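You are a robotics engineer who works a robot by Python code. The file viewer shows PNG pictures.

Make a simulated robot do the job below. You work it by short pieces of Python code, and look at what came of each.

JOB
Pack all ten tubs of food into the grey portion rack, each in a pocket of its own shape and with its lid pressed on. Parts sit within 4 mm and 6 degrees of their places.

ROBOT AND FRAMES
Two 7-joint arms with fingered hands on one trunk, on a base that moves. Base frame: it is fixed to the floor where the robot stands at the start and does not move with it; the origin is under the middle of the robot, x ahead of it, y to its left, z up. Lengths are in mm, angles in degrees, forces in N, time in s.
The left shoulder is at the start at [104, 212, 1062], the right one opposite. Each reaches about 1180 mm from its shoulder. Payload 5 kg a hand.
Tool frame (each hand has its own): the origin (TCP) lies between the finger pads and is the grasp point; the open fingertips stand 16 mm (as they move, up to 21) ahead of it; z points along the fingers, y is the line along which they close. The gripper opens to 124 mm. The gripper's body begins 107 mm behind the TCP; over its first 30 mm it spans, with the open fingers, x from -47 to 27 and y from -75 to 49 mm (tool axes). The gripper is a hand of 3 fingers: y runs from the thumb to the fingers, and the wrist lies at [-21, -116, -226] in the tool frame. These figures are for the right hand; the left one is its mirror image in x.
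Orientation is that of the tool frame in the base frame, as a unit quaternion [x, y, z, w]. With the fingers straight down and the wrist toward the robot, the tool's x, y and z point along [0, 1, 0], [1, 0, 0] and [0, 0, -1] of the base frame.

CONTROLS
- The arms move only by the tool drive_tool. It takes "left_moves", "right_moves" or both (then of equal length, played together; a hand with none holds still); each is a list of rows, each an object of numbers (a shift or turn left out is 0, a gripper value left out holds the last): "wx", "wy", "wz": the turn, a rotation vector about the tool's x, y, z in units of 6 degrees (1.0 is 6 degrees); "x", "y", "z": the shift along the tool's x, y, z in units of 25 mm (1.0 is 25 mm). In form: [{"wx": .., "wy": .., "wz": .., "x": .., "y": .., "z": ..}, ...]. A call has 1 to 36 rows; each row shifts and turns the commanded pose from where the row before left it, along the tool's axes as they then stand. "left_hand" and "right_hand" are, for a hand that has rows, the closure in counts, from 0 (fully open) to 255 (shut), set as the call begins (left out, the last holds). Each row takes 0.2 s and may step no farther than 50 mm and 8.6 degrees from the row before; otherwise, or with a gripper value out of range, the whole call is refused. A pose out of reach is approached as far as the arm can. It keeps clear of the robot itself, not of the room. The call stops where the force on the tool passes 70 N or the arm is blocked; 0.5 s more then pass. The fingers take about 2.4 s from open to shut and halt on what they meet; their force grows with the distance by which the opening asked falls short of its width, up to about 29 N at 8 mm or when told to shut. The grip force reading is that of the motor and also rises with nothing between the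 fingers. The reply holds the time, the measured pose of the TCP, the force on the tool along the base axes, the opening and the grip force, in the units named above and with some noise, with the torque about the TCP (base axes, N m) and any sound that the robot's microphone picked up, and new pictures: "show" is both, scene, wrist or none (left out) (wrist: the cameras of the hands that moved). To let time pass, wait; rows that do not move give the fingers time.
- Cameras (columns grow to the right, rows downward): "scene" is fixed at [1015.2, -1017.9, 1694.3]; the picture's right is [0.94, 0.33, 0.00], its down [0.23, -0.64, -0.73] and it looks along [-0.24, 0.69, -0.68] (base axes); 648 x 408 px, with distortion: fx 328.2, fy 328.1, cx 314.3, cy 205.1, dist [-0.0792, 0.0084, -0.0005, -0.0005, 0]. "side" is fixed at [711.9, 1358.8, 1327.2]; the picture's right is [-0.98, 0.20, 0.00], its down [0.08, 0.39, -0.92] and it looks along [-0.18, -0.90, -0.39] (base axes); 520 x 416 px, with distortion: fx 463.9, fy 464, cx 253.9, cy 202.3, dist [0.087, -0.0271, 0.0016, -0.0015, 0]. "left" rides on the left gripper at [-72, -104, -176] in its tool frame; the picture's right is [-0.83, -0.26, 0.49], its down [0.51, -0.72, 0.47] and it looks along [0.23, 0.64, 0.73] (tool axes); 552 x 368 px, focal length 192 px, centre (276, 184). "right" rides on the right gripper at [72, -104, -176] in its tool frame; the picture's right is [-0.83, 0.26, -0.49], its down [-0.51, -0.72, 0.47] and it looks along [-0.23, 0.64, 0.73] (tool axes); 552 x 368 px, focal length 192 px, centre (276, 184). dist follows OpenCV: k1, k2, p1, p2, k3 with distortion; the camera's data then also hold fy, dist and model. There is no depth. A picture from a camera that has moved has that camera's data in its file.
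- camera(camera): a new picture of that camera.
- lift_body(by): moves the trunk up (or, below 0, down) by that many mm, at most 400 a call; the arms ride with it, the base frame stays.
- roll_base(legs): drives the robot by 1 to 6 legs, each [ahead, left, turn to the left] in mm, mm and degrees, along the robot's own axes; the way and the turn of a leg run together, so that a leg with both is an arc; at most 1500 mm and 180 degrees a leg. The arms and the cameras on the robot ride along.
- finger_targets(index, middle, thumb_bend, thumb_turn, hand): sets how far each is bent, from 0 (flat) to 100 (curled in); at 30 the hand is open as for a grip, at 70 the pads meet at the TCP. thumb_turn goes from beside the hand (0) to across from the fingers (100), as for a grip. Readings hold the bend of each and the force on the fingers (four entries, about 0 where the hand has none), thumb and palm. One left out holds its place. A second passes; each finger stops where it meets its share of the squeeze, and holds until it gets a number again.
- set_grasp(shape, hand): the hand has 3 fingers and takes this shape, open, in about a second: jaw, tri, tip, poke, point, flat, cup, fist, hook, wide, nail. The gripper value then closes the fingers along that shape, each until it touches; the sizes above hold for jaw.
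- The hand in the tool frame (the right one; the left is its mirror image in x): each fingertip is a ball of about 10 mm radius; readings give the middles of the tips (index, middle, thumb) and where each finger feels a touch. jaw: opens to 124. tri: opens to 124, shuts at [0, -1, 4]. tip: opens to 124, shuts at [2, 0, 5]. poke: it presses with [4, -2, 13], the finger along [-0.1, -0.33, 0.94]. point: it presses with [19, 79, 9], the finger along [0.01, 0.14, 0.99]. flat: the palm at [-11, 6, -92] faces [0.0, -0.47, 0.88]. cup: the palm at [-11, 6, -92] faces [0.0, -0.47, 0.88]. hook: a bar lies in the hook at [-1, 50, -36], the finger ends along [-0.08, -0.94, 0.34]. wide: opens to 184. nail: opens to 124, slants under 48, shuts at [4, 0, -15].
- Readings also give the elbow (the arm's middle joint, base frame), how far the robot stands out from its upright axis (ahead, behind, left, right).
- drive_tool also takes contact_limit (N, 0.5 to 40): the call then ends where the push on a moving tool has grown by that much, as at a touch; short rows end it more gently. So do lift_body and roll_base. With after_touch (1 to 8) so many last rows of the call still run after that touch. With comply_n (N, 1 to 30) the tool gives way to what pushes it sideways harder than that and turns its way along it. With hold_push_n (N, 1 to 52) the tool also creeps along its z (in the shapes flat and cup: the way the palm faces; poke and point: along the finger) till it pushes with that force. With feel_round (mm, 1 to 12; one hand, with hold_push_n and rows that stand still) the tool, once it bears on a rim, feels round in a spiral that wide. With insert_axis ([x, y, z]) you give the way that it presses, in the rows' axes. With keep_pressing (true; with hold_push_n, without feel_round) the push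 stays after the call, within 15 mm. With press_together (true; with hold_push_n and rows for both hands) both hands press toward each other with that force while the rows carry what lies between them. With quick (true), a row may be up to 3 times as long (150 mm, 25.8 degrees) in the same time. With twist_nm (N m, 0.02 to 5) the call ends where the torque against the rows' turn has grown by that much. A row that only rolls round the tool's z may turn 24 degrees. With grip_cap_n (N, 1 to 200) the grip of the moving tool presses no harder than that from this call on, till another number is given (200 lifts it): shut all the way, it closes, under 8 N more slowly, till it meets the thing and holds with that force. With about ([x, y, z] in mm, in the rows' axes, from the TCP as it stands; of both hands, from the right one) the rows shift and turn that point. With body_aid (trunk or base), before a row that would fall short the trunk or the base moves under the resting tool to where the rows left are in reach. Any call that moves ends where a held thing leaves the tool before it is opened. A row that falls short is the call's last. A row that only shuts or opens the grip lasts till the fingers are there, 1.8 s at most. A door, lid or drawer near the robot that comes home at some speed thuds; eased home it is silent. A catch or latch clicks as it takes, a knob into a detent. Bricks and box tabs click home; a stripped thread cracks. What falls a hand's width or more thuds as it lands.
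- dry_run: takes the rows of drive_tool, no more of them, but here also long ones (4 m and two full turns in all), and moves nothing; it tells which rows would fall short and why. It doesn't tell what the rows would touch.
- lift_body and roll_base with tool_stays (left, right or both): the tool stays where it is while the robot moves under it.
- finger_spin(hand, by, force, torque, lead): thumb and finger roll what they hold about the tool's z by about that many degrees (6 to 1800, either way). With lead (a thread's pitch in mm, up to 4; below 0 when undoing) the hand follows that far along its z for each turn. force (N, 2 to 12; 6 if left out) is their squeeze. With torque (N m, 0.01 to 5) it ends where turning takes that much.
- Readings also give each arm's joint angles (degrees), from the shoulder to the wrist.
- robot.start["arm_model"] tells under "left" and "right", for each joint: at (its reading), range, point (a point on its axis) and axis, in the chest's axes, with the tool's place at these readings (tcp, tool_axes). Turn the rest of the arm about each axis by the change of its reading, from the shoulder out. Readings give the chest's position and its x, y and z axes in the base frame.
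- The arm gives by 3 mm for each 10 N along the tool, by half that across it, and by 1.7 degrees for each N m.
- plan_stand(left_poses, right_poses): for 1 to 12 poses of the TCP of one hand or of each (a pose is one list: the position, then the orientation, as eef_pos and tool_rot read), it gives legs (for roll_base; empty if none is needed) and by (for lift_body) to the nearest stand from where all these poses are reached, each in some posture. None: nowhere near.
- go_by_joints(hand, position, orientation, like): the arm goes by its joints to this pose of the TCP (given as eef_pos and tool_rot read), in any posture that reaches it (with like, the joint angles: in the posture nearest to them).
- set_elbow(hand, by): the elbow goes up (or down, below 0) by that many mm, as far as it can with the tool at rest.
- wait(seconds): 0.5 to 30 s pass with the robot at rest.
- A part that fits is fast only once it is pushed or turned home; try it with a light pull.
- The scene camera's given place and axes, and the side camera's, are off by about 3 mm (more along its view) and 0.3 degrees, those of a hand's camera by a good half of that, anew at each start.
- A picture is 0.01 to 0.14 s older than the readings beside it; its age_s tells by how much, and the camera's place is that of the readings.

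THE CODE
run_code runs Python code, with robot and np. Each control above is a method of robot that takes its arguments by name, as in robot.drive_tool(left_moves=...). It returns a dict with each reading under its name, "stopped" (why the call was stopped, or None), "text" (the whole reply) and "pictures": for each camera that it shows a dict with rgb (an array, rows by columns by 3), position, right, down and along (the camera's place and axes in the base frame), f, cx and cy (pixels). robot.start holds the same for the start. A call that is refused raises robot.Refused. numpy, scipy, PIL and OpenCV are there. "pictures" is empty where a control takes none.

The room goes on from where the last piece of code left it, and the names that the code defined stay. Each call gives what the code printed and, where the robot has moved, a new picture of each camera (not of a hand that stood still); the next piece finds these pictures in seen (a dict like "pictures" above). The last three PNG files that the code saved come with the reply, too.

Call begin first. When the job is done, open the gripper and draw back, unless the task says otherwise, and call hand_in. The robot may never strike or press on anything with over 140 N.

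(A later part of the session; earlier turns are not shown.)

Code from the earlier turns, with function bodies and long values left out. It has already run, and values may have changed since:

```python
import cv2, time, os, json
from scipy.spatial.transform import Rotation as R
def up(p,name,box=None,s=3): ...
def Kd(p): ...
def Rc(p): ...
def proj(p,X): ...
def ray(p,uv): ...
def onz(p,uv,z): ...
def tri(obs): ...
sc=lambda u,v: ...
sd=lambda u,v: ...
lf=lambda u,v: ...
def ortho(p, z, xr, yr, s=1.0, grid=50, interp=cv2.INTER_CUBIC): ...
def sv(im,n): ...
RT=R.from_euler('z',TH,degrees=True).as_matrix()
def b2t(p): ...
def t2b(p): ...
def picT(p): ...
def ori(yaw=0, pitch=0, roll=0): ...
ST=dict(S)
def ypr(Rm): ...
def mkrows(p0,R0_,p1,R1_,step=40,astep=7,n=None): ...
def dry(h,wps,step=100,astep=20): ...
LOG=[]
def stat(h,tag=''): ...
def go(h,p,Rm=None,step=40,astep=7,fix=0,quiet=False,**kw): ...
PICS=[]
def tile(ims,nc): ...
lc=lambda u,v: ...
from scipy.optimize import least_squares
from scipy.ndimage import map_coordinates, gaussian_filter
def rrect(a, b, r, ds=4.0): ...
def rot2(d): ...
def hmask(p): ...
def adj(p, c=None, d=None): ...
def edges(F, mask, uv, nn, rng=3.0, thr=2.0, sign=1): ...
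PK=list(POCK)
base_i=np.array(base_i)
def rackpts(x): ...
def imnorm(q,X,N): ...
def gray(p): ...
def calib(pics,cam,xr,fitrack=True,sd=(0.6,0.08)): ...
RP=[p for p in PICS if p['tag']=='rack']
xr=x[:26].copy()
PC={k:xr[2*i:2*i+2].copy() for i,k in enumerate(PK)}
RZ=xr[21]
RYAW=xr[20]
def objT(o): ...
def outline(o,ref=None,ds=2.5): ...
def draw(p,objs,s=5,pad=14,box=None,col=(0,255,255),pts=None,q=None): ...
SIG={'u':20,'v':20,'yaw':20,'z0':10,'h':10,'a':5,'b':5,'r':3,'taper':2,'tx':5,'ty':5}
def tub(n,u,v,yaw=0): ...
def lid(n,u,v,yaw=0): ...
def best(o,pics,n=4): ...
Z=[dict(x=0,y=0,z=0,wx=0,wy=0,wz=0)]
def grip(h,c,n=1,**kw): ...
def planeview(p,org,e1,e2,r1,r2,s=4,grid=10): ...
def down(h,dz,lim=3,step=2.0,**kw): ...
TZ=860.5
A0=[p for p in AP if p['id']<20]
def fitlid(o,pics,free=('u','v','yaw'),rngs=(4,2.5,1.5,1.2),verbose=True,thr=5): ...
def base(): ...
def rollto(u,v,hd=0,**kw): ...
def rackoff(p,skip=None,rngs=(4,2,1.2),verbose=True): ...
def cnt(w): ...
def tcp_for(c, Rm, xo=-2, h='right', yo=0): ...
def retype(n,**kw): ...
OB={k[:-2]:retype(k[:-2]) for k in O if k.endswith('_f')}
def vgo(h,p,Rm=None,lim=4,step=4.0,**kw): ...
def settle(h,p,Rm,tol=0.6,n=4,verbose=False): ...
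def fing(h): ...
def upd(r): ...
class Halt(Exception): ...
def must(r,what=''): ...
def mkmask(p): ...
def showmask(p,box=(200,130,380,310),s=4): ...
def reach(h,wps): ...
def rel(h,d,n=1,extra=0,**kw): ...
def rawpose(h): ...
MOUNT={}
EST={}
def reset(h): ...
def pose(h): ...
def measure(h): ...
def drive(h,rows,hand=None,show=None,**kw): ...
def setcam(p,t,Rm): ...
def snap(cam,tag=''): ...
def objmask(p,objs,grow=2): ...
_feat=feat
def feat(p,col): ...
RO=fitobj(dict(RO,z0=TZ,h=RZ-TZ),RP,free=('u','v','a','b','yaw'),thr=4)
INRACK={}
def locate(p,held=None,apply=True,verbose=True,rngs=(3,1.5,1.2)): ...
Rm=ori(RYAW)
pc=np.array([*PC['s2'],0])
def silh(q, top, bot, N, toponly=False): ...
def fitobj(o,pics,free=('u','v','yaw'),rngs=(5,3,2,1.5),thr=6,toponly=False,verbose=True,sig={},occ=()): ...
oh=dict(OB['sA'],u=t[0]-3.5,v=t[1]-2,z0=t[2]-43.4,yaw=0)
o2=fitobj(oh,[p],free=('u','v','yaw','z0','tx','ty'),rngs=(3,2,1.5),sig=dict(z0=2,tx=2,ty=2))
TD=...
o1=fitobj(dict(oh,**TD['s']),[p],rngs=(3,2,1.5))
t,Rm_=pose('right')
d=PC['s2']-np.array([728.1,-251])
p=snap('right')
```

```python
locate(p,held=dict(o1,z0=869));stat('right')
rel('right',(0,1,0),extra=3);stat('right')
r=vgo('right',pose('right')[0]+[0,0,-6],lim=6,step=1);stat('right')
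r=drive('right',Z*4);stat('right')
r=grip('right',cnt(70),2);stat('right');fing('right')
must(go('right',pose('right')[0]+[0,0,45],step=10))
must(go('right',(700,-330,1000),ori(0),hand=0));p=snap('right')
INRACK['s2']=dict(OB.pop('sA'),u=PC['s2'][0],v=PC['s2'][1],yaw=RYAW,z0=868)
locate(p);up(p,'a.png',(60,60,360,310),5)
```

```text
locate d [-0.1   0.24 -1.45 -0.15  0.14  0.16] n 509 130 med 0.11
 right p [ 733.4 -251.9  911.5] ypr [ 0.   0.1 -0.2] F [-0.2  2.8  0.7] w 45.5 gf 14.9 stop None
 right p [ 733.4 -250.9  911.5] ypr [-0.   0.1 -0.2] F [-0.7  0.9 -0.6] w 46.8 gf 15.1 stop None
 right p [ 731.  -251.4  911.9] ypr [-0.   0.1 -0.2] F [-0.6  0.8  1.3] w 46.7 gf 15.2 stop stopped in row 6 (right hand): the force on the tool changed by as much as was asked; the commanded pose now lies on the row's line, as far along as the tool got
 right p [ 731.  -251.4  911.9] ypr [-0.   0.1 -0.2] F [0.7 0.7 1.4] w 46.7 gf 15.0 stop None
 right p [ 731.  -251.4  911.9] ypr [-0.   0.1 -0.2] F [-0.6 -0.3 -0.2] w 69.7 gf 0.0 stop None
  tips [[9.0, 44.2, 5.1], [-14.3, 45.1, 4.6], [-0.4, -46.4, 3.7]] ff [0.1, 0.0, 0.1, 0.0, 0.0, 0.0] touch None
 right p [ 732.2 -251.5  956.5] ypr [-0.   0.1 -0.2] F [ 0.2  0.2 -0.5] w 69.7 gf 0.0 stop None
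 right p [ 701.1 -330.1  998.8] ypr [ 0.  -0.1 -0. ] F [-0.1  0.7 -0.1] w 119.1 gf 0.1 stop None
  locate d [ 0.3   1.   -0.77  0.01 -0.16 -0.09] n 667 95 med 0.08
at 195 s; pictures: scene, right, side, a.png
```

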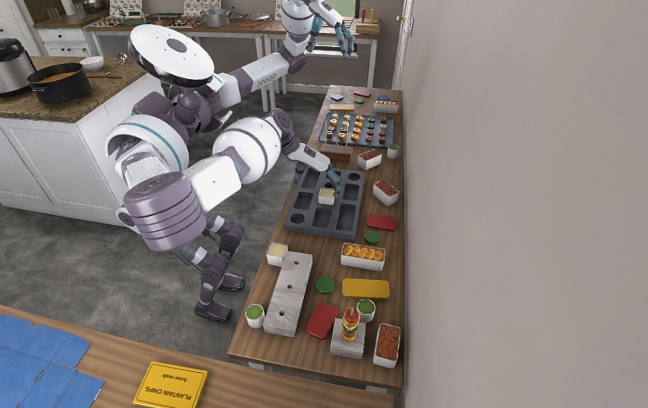

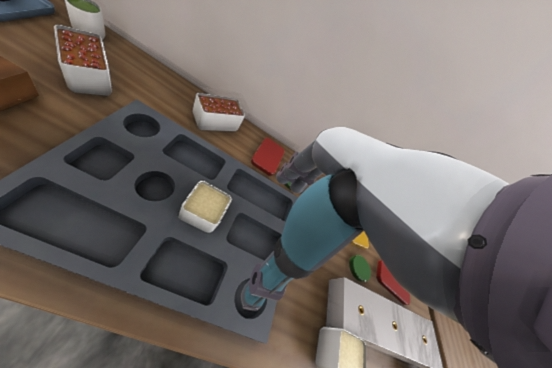

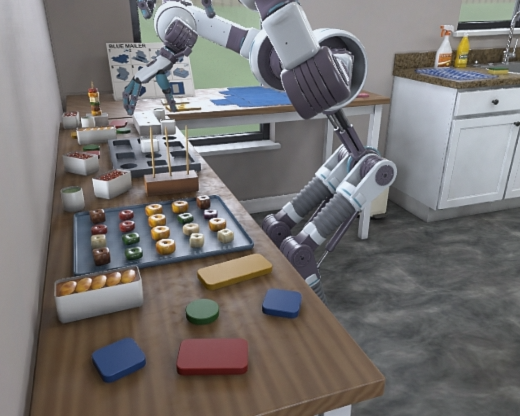

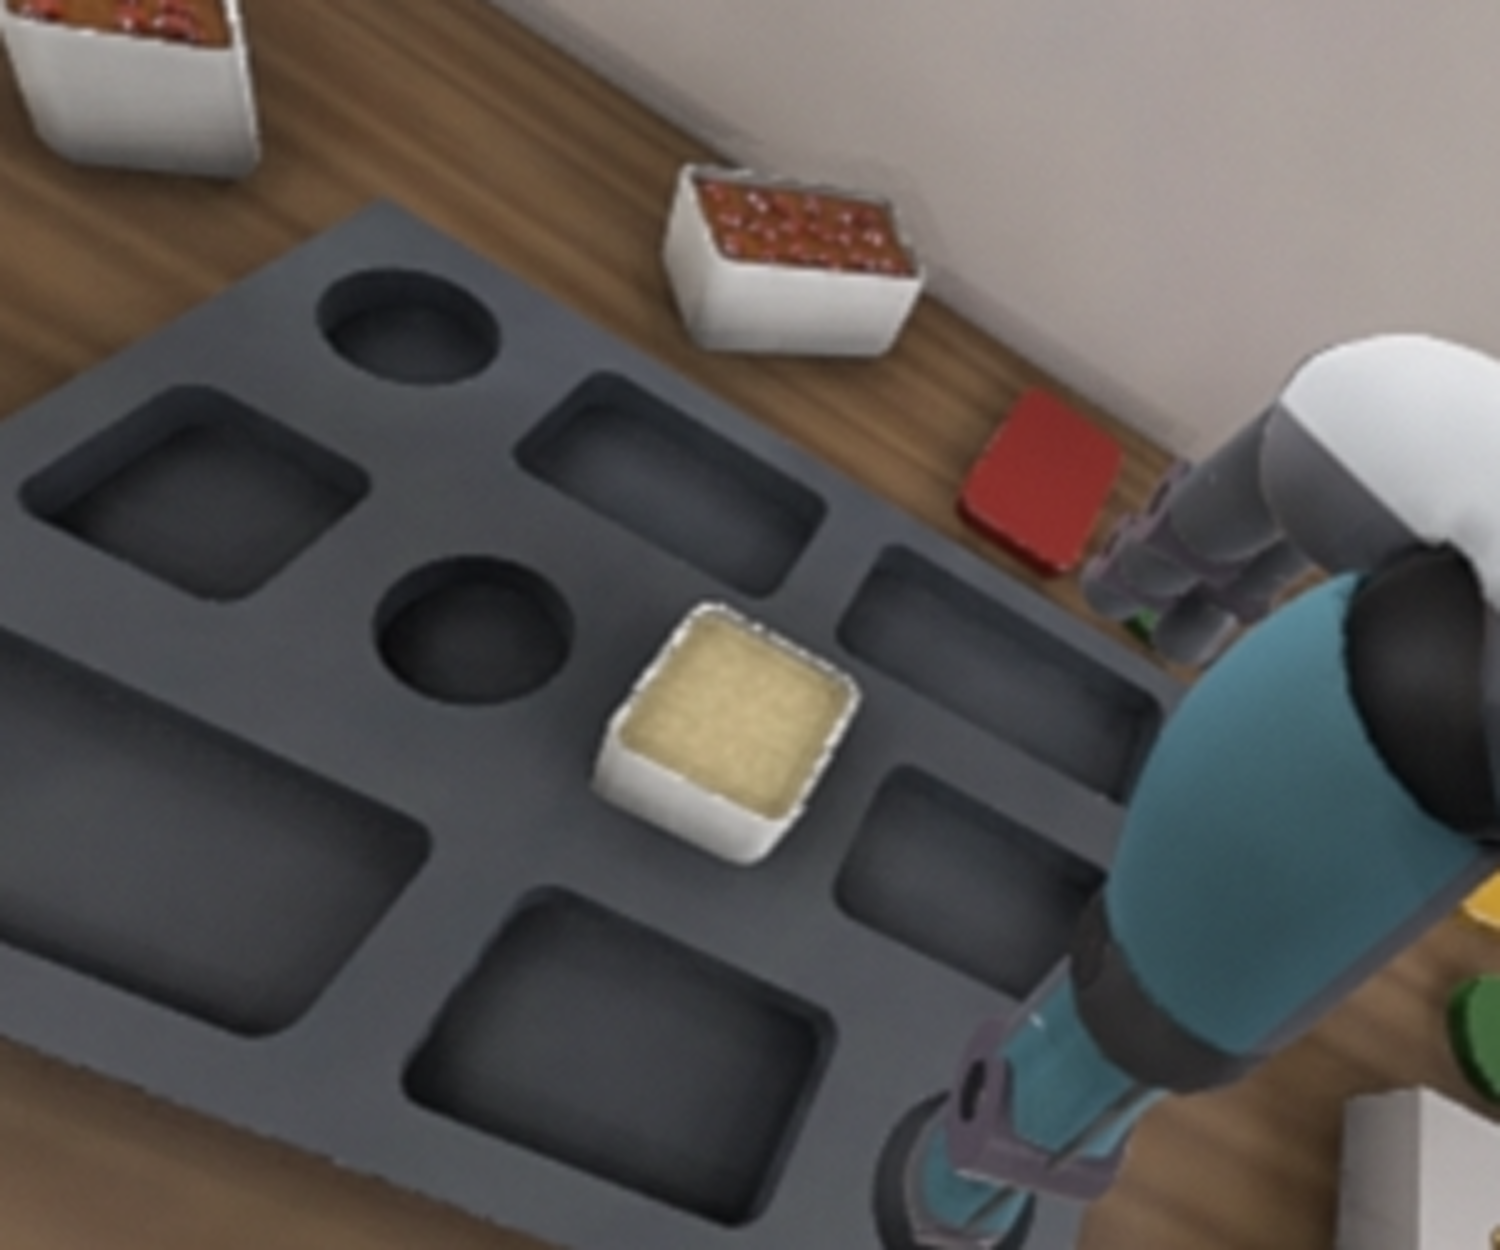

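```python
Rg=ori(86,0,-12)
print(dry('right',[((760,-560,1130),ori(45,0,-6)),((955,-768,1100),Rg),((973,-768,904),Rg)])['text'])
def q_of(Rm): return R.from_matrix(RT@Rm).as_quat().tolist()
def P7(p,Rm): return [*map(float,t2b(p)),*q_of(Rm)]
r=robot.plan_stand(right_poses=[P7((973,-768,904),Rg),P7((955,-768,1100),Rg),P7((645,-276,912),ori(90,0,-12))]);print(r['text'])
```

```text
every row is in reach
right fingertips at the last pose, as now bent (base frame): [[1053.0, -561.0, 899.0], [1078.0, -559.0, 903.0], [1071.0, -703.0, 902.0]]
legs: [[75.0, -150.0, 0.0]]
by: 0.0
at 195 s; pictures: scene, side
```

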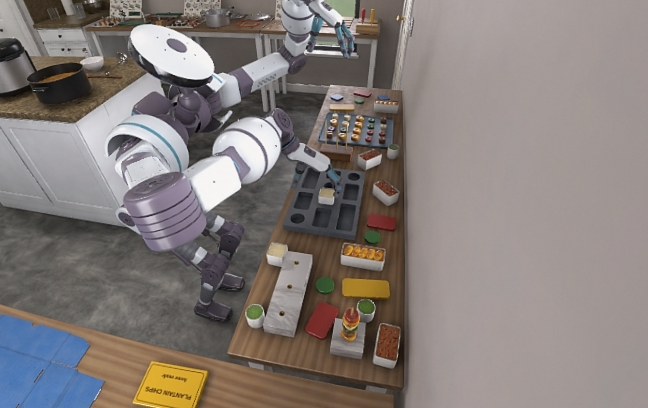

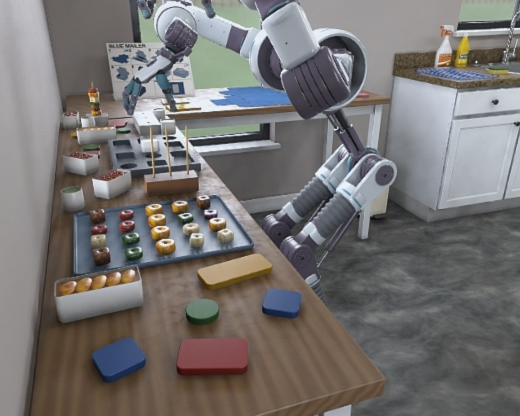

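```python
must(go('right',(760,-520,1130),ori(45,0,-6)));p=snap('right');locate(p)
must(go('right',(900,-740,1130),ori(75,0,-10)));pa=snap('right');print(ST['right_joint angles'],b2t(ST['right_elbow']))
must(go('right',(962,-800,1090),Rg));pb=snap('right');print(ST['right_joint angles'],b2t(ST['right_elbow']))
OB['mC'].update(u=973,v=-768,yaw=-4)
OB['mC']=o=fitobj(OB['mC'],[pa,pb],rngs=(4,3,2,1.5));OB['rB']=fitobj(OB['rB'],[pa,pb])
sv(tile([draw(p,[o,OB['rB']],-850,30) for p in(pa,pb)],2),'a.png')
```

```text
right p [ 760.2 -520.4 1132.5] ypr [44.9 -0.  -5.9] F [-0.1  0.7  0.5] w 118.2 gf 0.2 stop None
  locate d [ 0.1  -1.66  0.34  0.    0.06  0.07] n 750 194 med 0.09
 right p [ 895.6 -740.3 1132.8] ypr [75.1 -0.3 -9.8] F [-0.5 -1.  -1.4] w 118.1 gf 0.0 stop None
[-34.1, 116.7, 83.8, 71.1, 125.7, -82.7, -67.9] [ 427.38 -873.69 1228.3 ]
 right p [ 963.1 -800.4 1088.1] ypr [ 85.8   0.1 -12.2] F [ 0.2 -0.   0.1] w 118.1 gf 0.1 stop None
[-41.6, 127.2, 85.6, 45.4, 128.5, -91.6, -92.8] [ 506.03 -822.69 1224.2 ]
  fit mC {'u': 972.4, 'v': -764.9, 'yaw': -4.7} n 226 med px 0.18
  fit rB {'u': 909.1, 'v': -679.1} n 138 med px 0.28
at 200 s; pictures: scene, right, side, a.png
```

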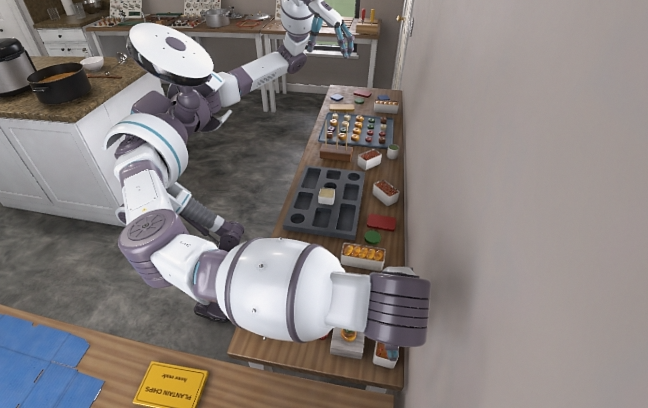

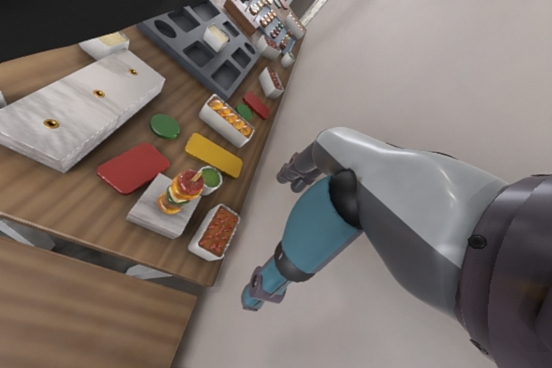

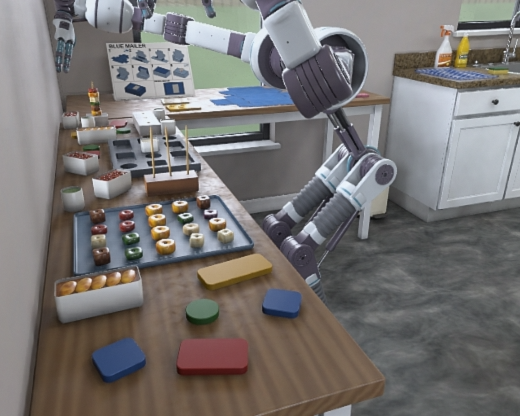

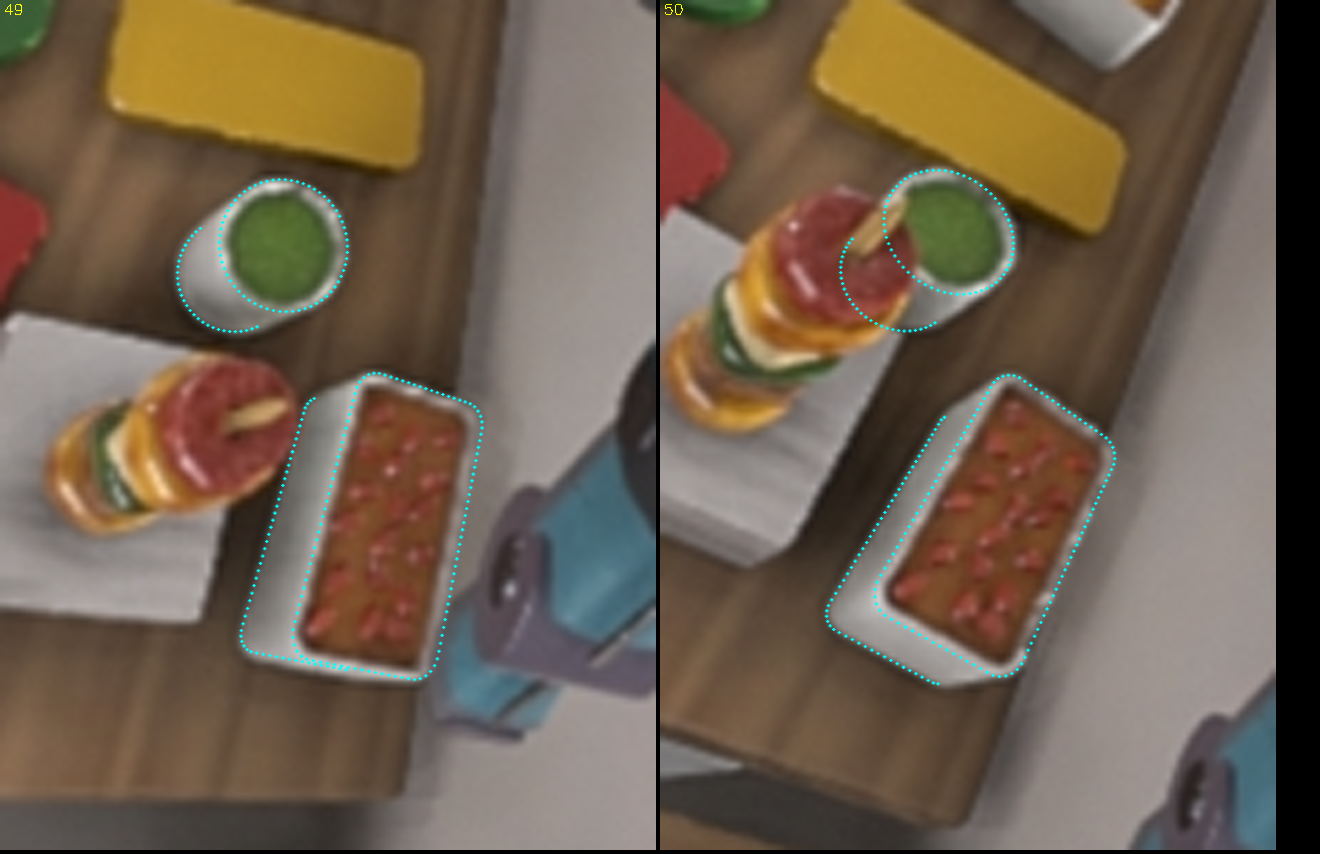

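```python
ps=snap('scene');t,Rm_=pose('right');W=t+Rm_@np.array([-21,-116,-226]);print(W)
for uv in [(431,285),(429,310),(427,340)]:
    v=ray(adj(ps),uv)[0];s_=(W-ps['position'])@v;X=ps['position']+s_*v;print(X,np.linalg.norm(X-W))
print('table back edge',onz(adj(pb),[(213,286),(240,205)],TZ),'2nd table',onz(adj(pb),[(197,296),(176,360)],TZ))
up(ps,'a.png',(300,230,480,400),6);up(pb,'b.png',(120,180,320,368),6)
```

```text
[ 927.5  -913.63 1313.66]
[ 966.44 -890.8  1341.05] 52.80045070211188
[ 967.42 -915.98 1322.92] 41.04922332906275
[ 967.98 -948.04 1306.54] 53.60692553677048
table back edge [[1020.67 -848.81  860.5 ]
 [1012.45 -669.68  860.5 ]] 2nd table [[ 998.58 -871.34  860.5 ]
 [1006.28 -955.72  860.5 ]]
at 200 s; pictures: a.png, b.png
```

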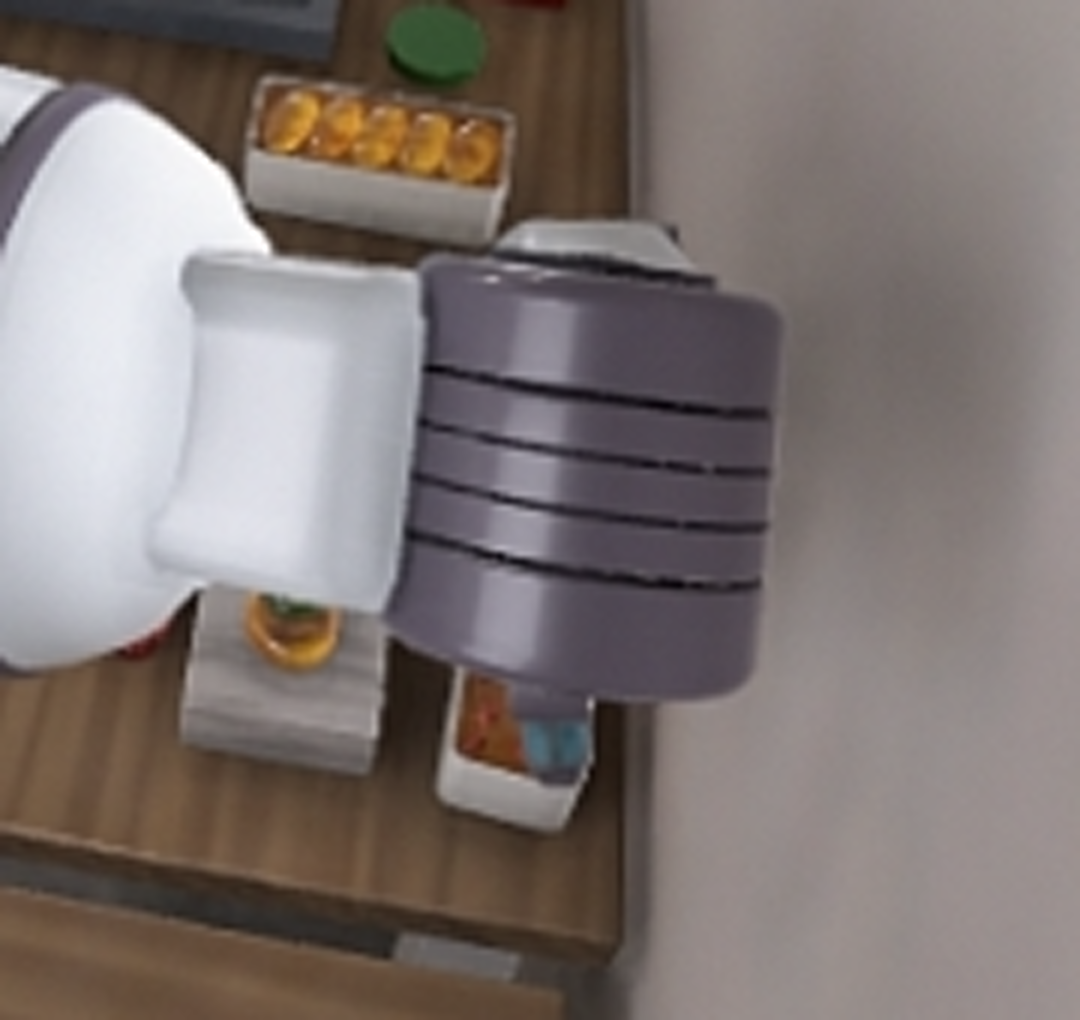

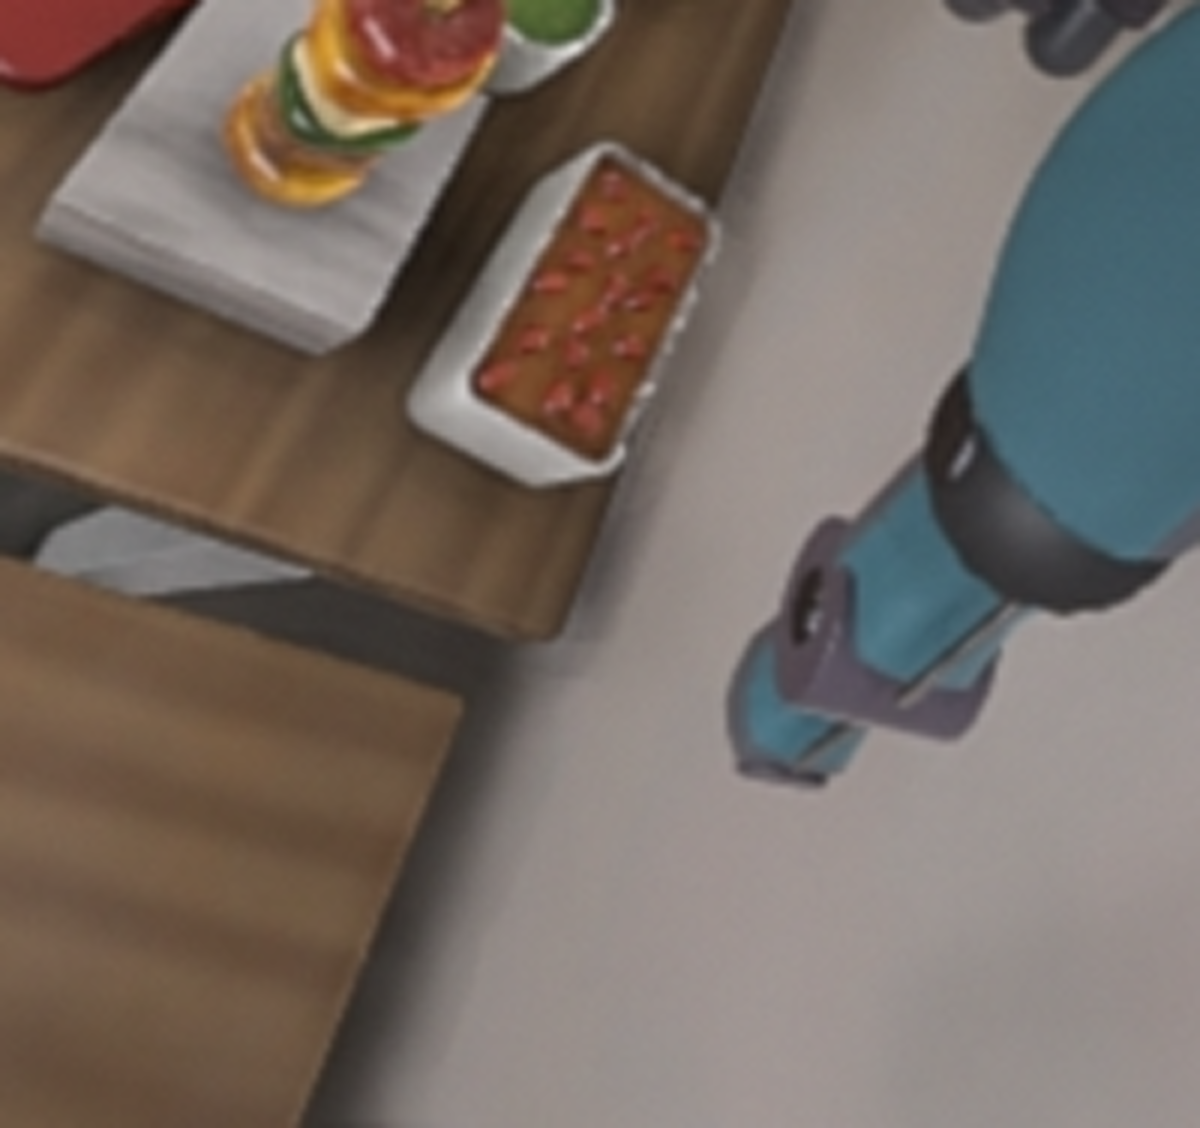

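```python
HELD={}
def to_tool(o,t,Rm):
    Ro,to=objT(o);return (Rm.T@Ro,Rm.T@(to-t))
def from_tool(o,rel_,t,Rm):
    Ro=Rm@rel_[0];to=t+Rm@rel_[1];a=R.from_matrix(Ro).as_euler('zyx',degrees=True)
    return dict(o,u=to[0],v=to[1],z0=to[2],yaw=a[0],ty=a[1],tx=a[2])
def heldobj(h): return from_tool(HELD[h]['o'],HELD[h]['rel'],*pose(h))
def touchy(h):
    T=ST.get(h+'_touch')
    if not T or T[2] is None or (T[0] is None and T[1] is None): return None
    f=np.mean([x[1] for x in T[:2] if x is not None]);return (f+T[2][1])/2,f-T[2][1]
def pick(h,name,Rm,opening,zc=897.5,xo=-2,hover=70,cap=15,lift=70,along=0):
    o=OB[name];tg=lambda o:tcp_for((o['u'],o['v'],zc),Rm,xo+along,h,-1.5)
    g=tg(o);reach(h,[(g+[0,0,hover],Rm),(g,Rm)])
    must(go(h,g+[0,0,hover],Rm,hand=cnt(opening),quiet=True));grip(h,cnt(opening),1)
    p1=snap(h);o1=fitobj(o,[p1],rngs=(4,3,2,1.5));d=np.hypot(o1['u']-o['u'],o1['v']-o['v'])
    if d>5 or o1['n']<20 or o1['med']>0.6: sv(draw(p1,o,-700,40),'a.png');raise Halt('not where expected')
    o=dict(o,u=(o['u']+o1['u'])/2,v=(o['v']+o1['v'])/2);g=tg(o)
    must(vgo(h,g+[0,0,24],Rm,step=6),'descent');must(vgo(h,g,Rm,step=3),'descent');stat(h)
    p2=snap(h);o2=fitobj(o,[p2],rngs=(3,2,1.5));d=np.hypot(o2['u']-o['u'],o2['v']-o['v'])
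    if d>5 or o2['n']<12 or o2['med']>0.6: sv(draw(p2,o,-700,40),'a.png');raise Halt('not where expected (low)')
    grip(h,255,1,grip_cap_n=cap);drive(h,Z*3);fing(h);ty=touchy(h);print('  touch centre,width',ty)
    if ty is None or ty[1]<40: raise Halt('no grip')
    t,Rt=pose(h);o=dict(o,u=(o['u']+o2['u'])/2,v=(o['v']+o2['v'])/2);Rr,tr=to_tool(o,t,Rt)
    c=Rt.T@(np.array([o['u'],o['v'],zc])-t);tr[1]+=ty[0]-c[1]
    HELD[h]=dict(o=o,rel=(Rr,tr),name=name);OB.pop(name)
    must(go(h,t+[0,0,25],Rm,step=8,quiet=True));must(go(h,t+[0,0,lift],Rm,step=20));fing(h)
    p3=snap(h);sv(tile([draw(p1,o,-560,25),draw(p2,o,-560,25),draw(p3,heldobj(h),-560,25)],3),'a.png')
o=OB['mC'];Rg=ori(o['yaw']+90,0,-9)
must(go('right',(965,-768,1070),Rg))
pick('right','mC',Rg,112,zc=896.5,hover=110,lift=150)
```

```text
right p [ 964.7 -767.6 1069.3] ypr [85.3  0.1 -9. ] F [-0.2 -0.5 -0.5] w 118.1 gf 0.1 stop None
  fit mC {'u': 972.0, 'v': -764.2, 'yaw': -4.5} n 132 med px 0.18
 right p [ 969.5 -762.5  902. ] ypr [85.5 -0.2 -8.9] F [ 0.3  0.9 -0.1] w 110.4 gf 0.1 stop None
  fit mC {'u': 974.0, 'v': -765.5, 'yaw': -4.3} n 63 med px 0.23
  tips [[7.9, 49.7, 5.1], [-15.8, 49.9, 5.5], [-0.1, -57.0, 3.8]] ff [9.2, 4.7, 0.0, 0.1, 14.0, 0.0] touch [[8.1, 42.9, 4.6], [-15.3, 43.2, 4.3], [0.9, -49.7, 3.3]]
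  touch centre,width (np.float64(-3.325000000000003), np.float64(92.75))
 right p [ 970.1 -761.3 1052.3] ypr [85.3  0.1 -9. ] F [-0.1 -0.1 -1.5] w 85.7 gf 14.8 stop None
  tips [[7.9, 49.7, 5.1], [-16.7, 51.7, 4.4], [-0.7, -57.1, 3.1]] ff [9.2, 5.2, 0.0, 0.0, 14.4, 0.0] touch [[7.8, 43.2, 5.5], [-16.3, 43.6, 4.6], [-0.8, -48.6, 4.2]]
at 214 s; pictures: scene, right, side, a.png
```

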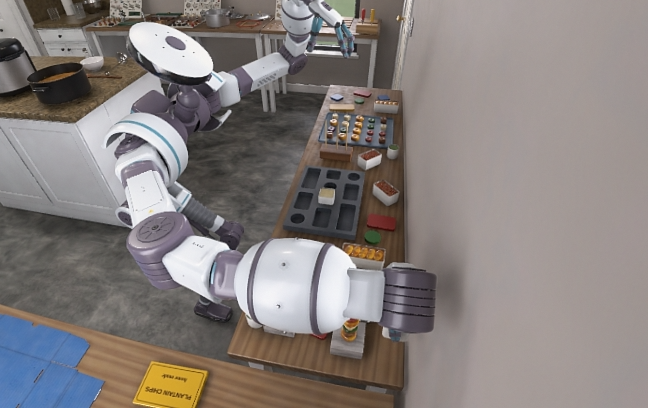

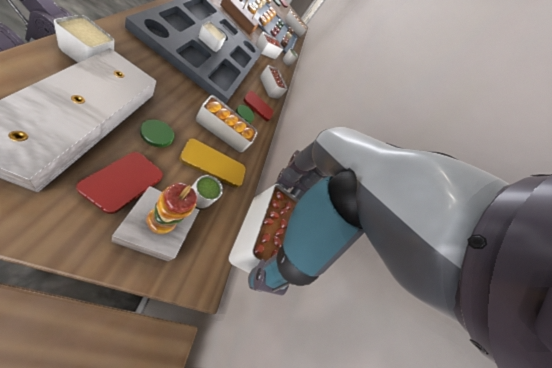

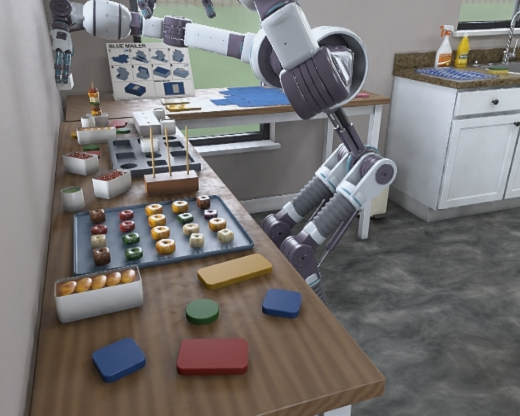

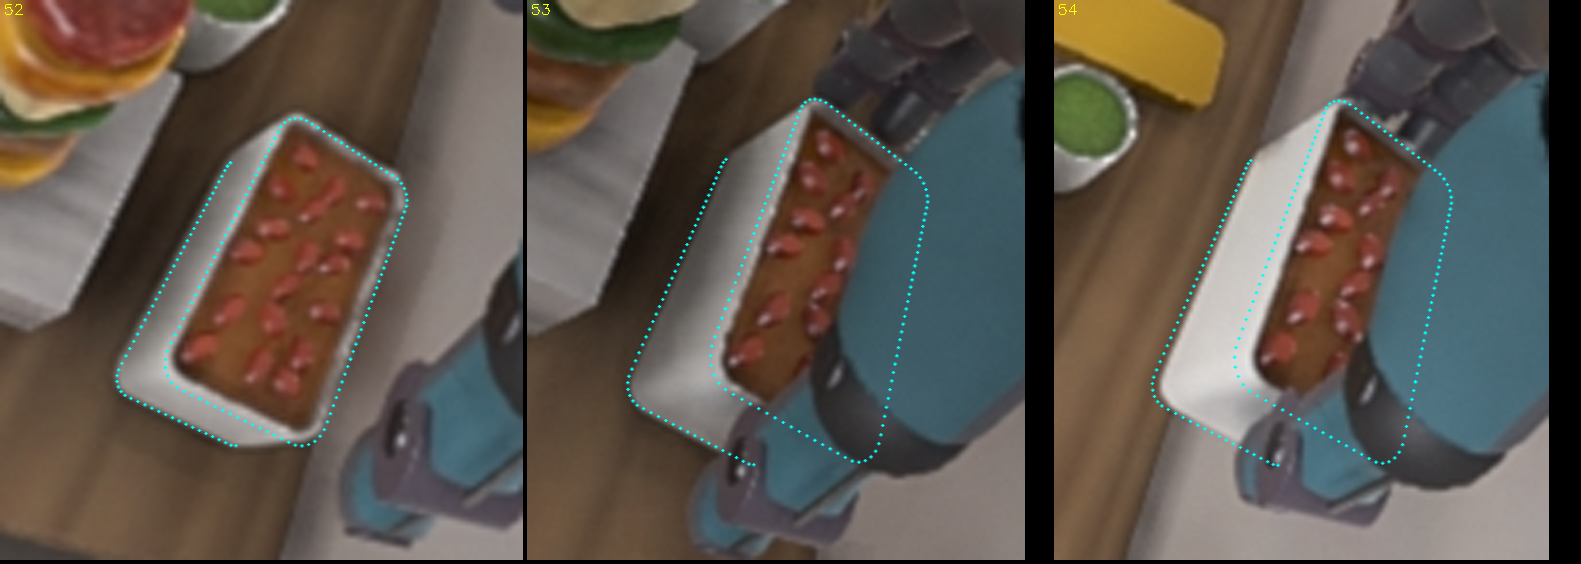

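```python
def wrap(a,per): return (a+per/2)%per-per/2
def symm(o): return 90 if abs(o['a']-o['b'])<5 else 180
def align(h,tgt,zb,tyaw=None,n=2,fitfn=None,show=True):
    # bring held object's centre over tgt (u,v), bottom at zb
    tyaw=RYAW if tyaw is None else tyaw;ims=[]
    for i in range(n+1):
        if i:
            p=snap(h);locate(p,held=heldobj(h));oh=heldobj(h)
            of=(fitfn or fitobj)(oh,[p],rngs=(3,2,1.5))
            if of['n']<12 or of['med']>0.6 or np.hypot(of['u']-oh['u'],of['v']-oh['v'])>5: sv(draw(p,oh,-700,40),'a.png');raise Halt('held fit')
            HELD[h]['rel']=to_tool(of,*pose(h));ty=touchy(h);c=HELD[h]['rel'][1]+HELD[h]['rel'][0]@[0,0,oh['h']*.77]
            print('  in hand',np.round(c,1),'touch',np.round(ty,1) if ty else None,'err',np.round([of['u']-tgt[0],of['v']-tgt[1],wrap(of['yaw']-tyaw,symm(of))],1));ims.append(draw(p,of,-560,25))
        oh=heldobj(h);t,Rm=pose(h);dy=0 if oh.get('round') else -wrap(oh['yaw']-tyaw,symm(oh))
        Rz=R.from_euler('z',dy,degrees=True).as_matrix();Rn=Rz@Rm
        tn=np.array([tgt[0],tgt[1],zb])-Rn@HELD[h]['rel'][1]
        must(go(h,tn,Rn,step=20,quiet=True))
    if show: sv(tile(ims,len(ims)),'a.png')
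FLOOR=868.5
def insert(h,pk,opening,rise=45):
    oh=heldobj(h);dz=oh['z0']-FLOOR
    r=vgo(h,pose(h)[0]+[0,0,-dz-5],lim=4,step=1.5);stat(h);z=heldobj(h)['z0'];print('  bottom z',round(z,1))
    for k in range(2):
        if z>FLOOR+6 and z>RZ-4: raise Halt('on the rim')
        F=b2t(drive(h,Z*4)[h+'_contact_force']);d=np.clip(F[:2]*0.3,-1.2,1.2)*(np.abs(F[:2])>1.3)
        if np.any(d): rel(h,(d[0],d[1],0))
        r=vgo(h,pose(h)[0]+[0,0,-max(5,z-FLOOR+4)],lim=6,step=1);z=heldobj(h)['z0'];print('  F',np.round(F,1),'bottom z',round(z,1))
        if z<FLOOR+2.5: break
    if z>FLOOR+2.5 or not r['stopped']: raise Halt('depth')
    o=heldobj(h);grip(h,cnt(opening),2);fing(h)
    INRACK[pk]=dict(HELD.pop(h)['o'],u=PC[pk][0],v=PC[pk][1],yaw=RYAW,z0=FLOOR,tx=0,ty=0)
    must(vgo(h,pose(h)[0]+[0,0,24],lim=5,step=4),'rise');must(go(h,pose(h)[0]+[0,0,rise],step=15))
Rp=ori(90,0,-9);pc=np.array([*PC['m3'],0])
W=[((945,-620,1070),ori(80,0,-9)),((780,-420,1030),ori(80,0,-9)),(pc+[0,3,975],Rp)]
reach('right',W+[(pc+[0,3,905],Rp)])
for q,Q in W: must(go('right',q,Q));print(ST['right_joint angles'],b2t(ST['right_elbow']))
align('right',PC['m3'],RZ+12)
```

```text
right p [ 944.2 -622.6 1069.3] ypr [80.1 -0.1 -8.9] F [-0.3 -0.6 -1.9] w 86.8 gf 14.6 stop None
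[-42.6, 124.5, 85.1, 73.6, 125.3, -74.8, -66.4] [ 486.29 -837.14 1222.8 ]
 right p [ 780.9 -420.7 1029.5] ypr [80.   0.  -8.8] F [ 0.1 -0.8 -1.8] w 85.8 gf 14.9 stop None
[-38.0, 119.7, 81.1, 113.1, 113.0, -56.9, -33.7] [ 449.45 -857.03 1223.7 ]
 right p [ 645.4 -267.8  976.6] ypr [90.   0.  -9.1] F [-0.1 -0.6 -2.8] w 87.5 gf 15.0 stop None
[-39.1, 129.5, 78.2, 131.2, 98.9, -46.4, -13.7] [ 514.2  -808.77 1240.3 ]
  locate d [-0.94  0.09 -1.47 -0.04  0.04 -0.02] n 241 33 med 0.11
  fit mC {'u': 645.1, 'v': -276.7, 'yaw': 0.4} n 57 med px 0.16
  in hand [-4.  -2.4  5.2] touch [-3.  91.6] err [-0.4 -0.1  0.6]
  locate d [-0.25  0.01 -0.43 -0.    0.05  0.03] n 272 34 med 0.09
  fit mC {'u': 645.2, 'v': -276.6, 'yaw': -0.1} n 57 med px 0.17
  in hand [-4.  -2.4  5.2] touch [-3.1 92.4] err [-0.4 -0.1  0. ]
at 221 s; pictures: scene, right, side, a.png
```

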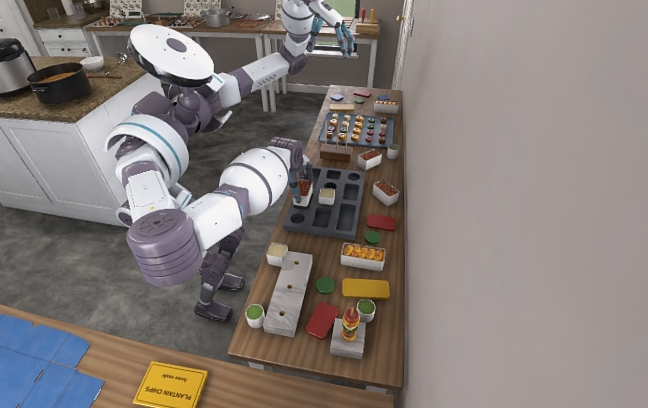

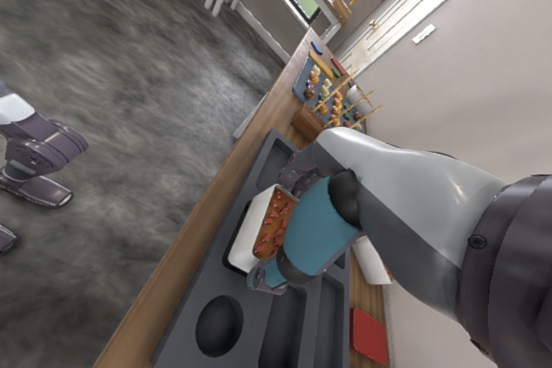

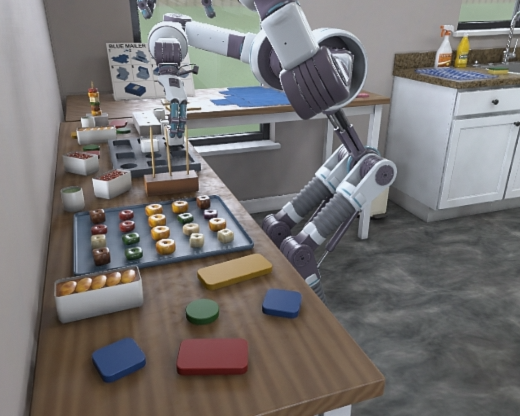

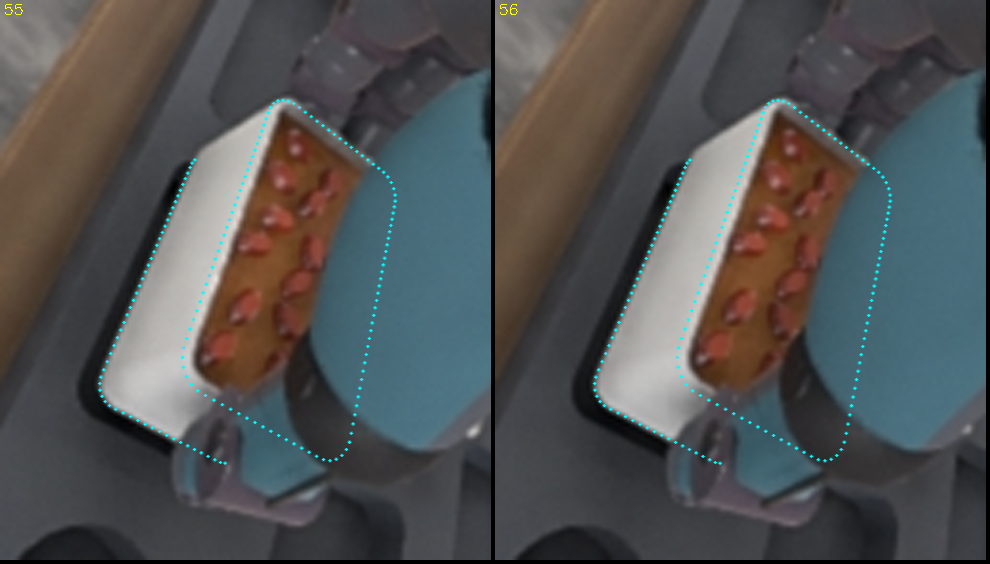

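```python
insert('right','m3',110,rise=70)
must(go('right',(690,-420,1030),ori(70)));p=snap('right');locate(p)
must(go('right',(690,-740,1020),ori(80)));pa=snap('right')
OB['rA']=o=fitobj(OB['rA'],[pa]);OB['sB']=fitobj(OB['sB'],[pa,p])
sv(tile([draw(p,list(INRACK.values()),-800,20),draw(pa,[o,OB['sB']],-800,20)],2),'a.png')
```

```text
right p [ 642.9 -275.1  909.3] ypr [89.5  0.1 -9.1] F [ 0.6  1.6 -0.4] w 88.4 gf 15.1 stop stopped in row 23 (right hand): the force on the tool changed by as much as was asked; the commanded pose now lies on the row's line, as far along as the tool got
  bottom z 867.8
  F [ 1.9  0.8 -0.3] bottom z 868.6
  tips [[8.5, 64.4, 4.6], [-15.4, 63.4, 4.3], [-0.2, -66.7, 3.5]] ff [0.0, 0.0, 0.0, 0.0, 0.0, 0.1] touch None
 right p [ 641.3 -273.9 1003.2] ypr [89.5  0.1 -9.1] F [0.6 0.5 0.4] w 110.0 gf 0.0 stop None
 right p [ 692.9 -422.5 1028.9] ypr [69.9 -0.2  0. ] F [ 0.3 -0.1 -0.3] w 110.0 gf 0.1 stop None
  locate d [-0.38 -0.41  0.03  0.08 -0.01 -0.05] n 466 60 med 0.10
 right p [ 689.1 -738.8 1019.5] ypr [79.8  0.1  0.1] F [-0.4  0.7  0. ] w 110.0 gf 0.1 stop None
  fit rA {'u': 623.1, 'v': -753.3} n 74 med px 0.24
  fit sB {'u': 622.3, 'v': -539.4, 'yaw': -3.8} n 149 med px 0.38
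at 237 s; pictures: scene, right, side, a.png
```

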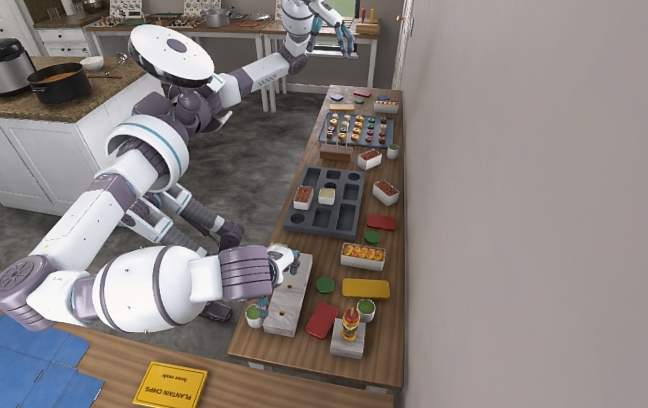

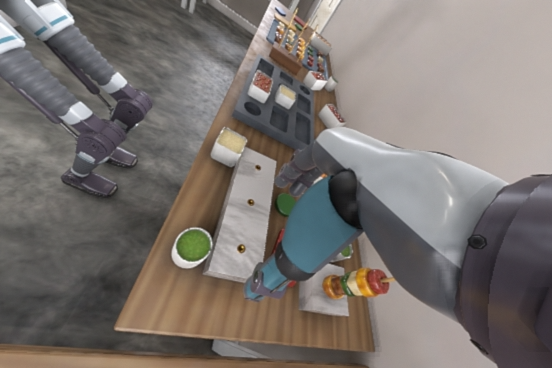

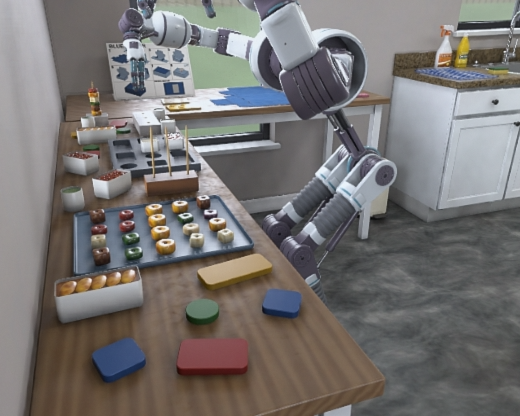

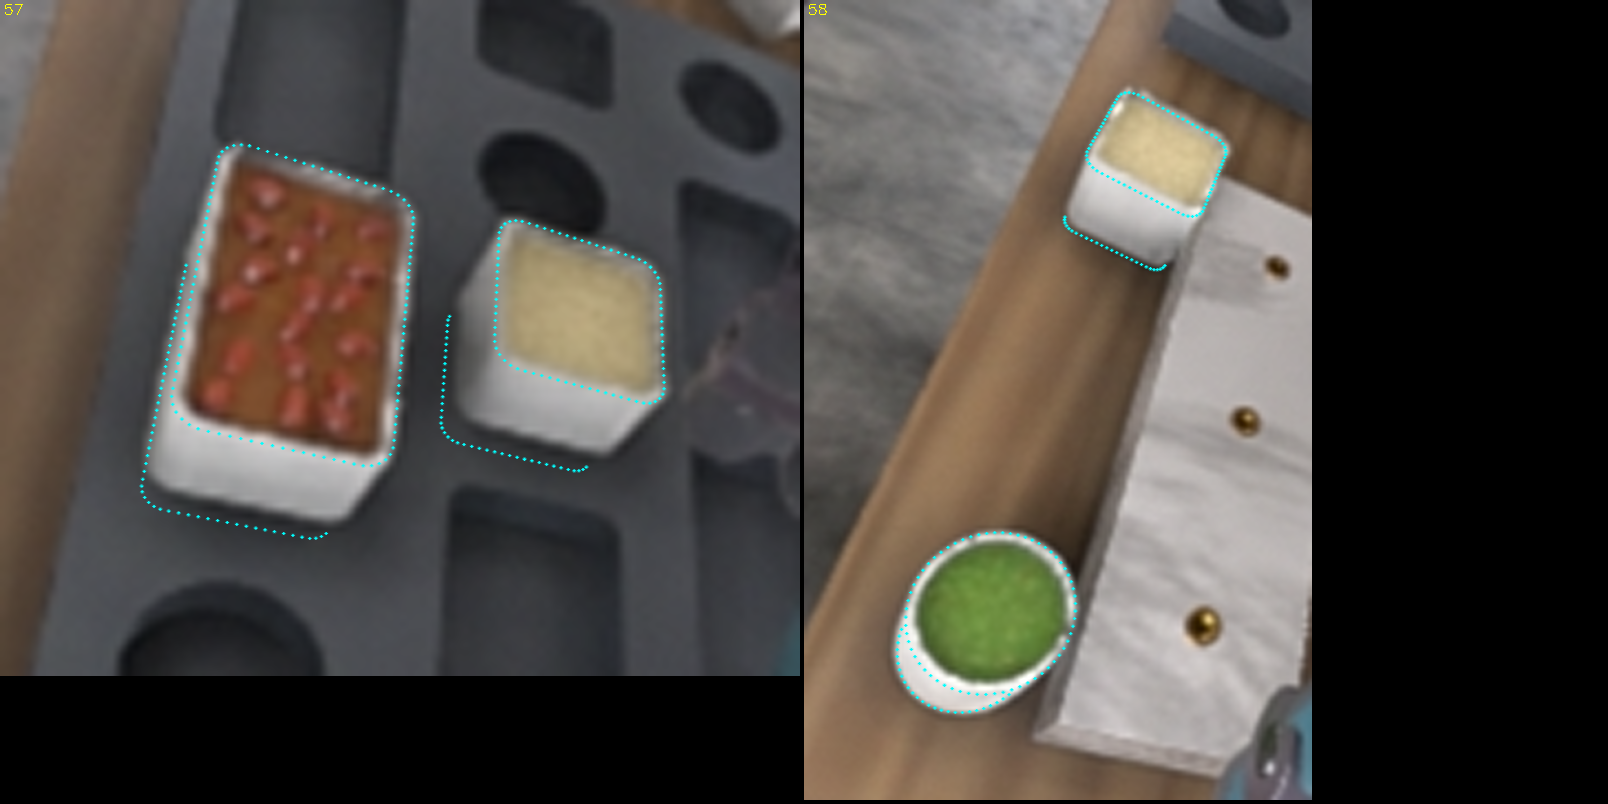

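```python
pick('right','rA',ori(90),70,xo=-3,lift=80)
pc=np.array([*PC['r3'],0]);W=[((640,-560,1000),ori(45)),(pc+[3,3,975],ori(0))]
reach('right',W+[(pc+[3,3,905],ori(0))])
for q,Q in W: must(go('right',q,Q))
align('right',PC['r3'],RZ+12)
```

```text
fit rA {'u': 623.5, 'v': -750.1} n 64 med px 0.18
 right p [ 620.9 -750.4  902.6] ypr [90.  0. -0.] F [ 0.2 -0.1 -0.2] w 70.8 gf 0.1 stop None
  fit rA {'u': 622.9, 'v': -751.5} n 41 med px 0.17
  tips [[8.1, 28.5, 5.1], [-16.3, 26.2, 5.2], [0.2, -32.6, 4.0]] ff [10.3, 5.0, 0.1, 0.0, 15.3, 0.0] touch [[7.2, 21.3, 5.0], [-13.9, 20.0, 5.0], [-0.4, -25.8, 3.9]]
  touch centre,width (np.float64(-2.575000000000001), np.float64(46.45))
 right p [ 621.2 -750.6  982.2] ypr [90.1  0.  -0.1] F [-0.1  0.1 -0.6] w 38.1 gf 14.6 stop None
  tips [[8.1, 28.5, 5.1], [-16.3, 26.2, 5.2], [0.2, -32.6, 4.0]] ff [10.2, 5.1, 0.1, 0.1, 15.3, 0.0] touch [[7.2, 21.8, 5.7], [-13.5, 19.9, 4.9], [-0.3, -24.5, 4.6]]
Traceback (most recent call last):
  File "code38", line 4, in <module>
    reach('right',W+[(pc+[3,3,905],ori(0))])
    ~~~~~^^^^^^^^^^^^^^^^^^^^^^^^^^^^^^^^^^^
  File "code25", line 27, in reach
    if not t.startswith('every'): raise Halt(t)
                                  ^^^^^^^^^^^^^
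Halt: right hand would fall short: row 6, 7 (row 6: joint 4 at its end (1 is at the shoulder); short by 63.0 mm and 16.0 degrees; the last pose is in reach with the trunk moved by 50.0 mm; with body_aid the robot looks for a place from which the rows are in reach)
right fingertips at the last pose, as now bent (base frame): [[718.0, -266.0, 902.0], [720.0, -290.0, 902.0], [659.0, -283.0, 903.0]]
at 249 s; pictures: scene, right, side, a.png
```

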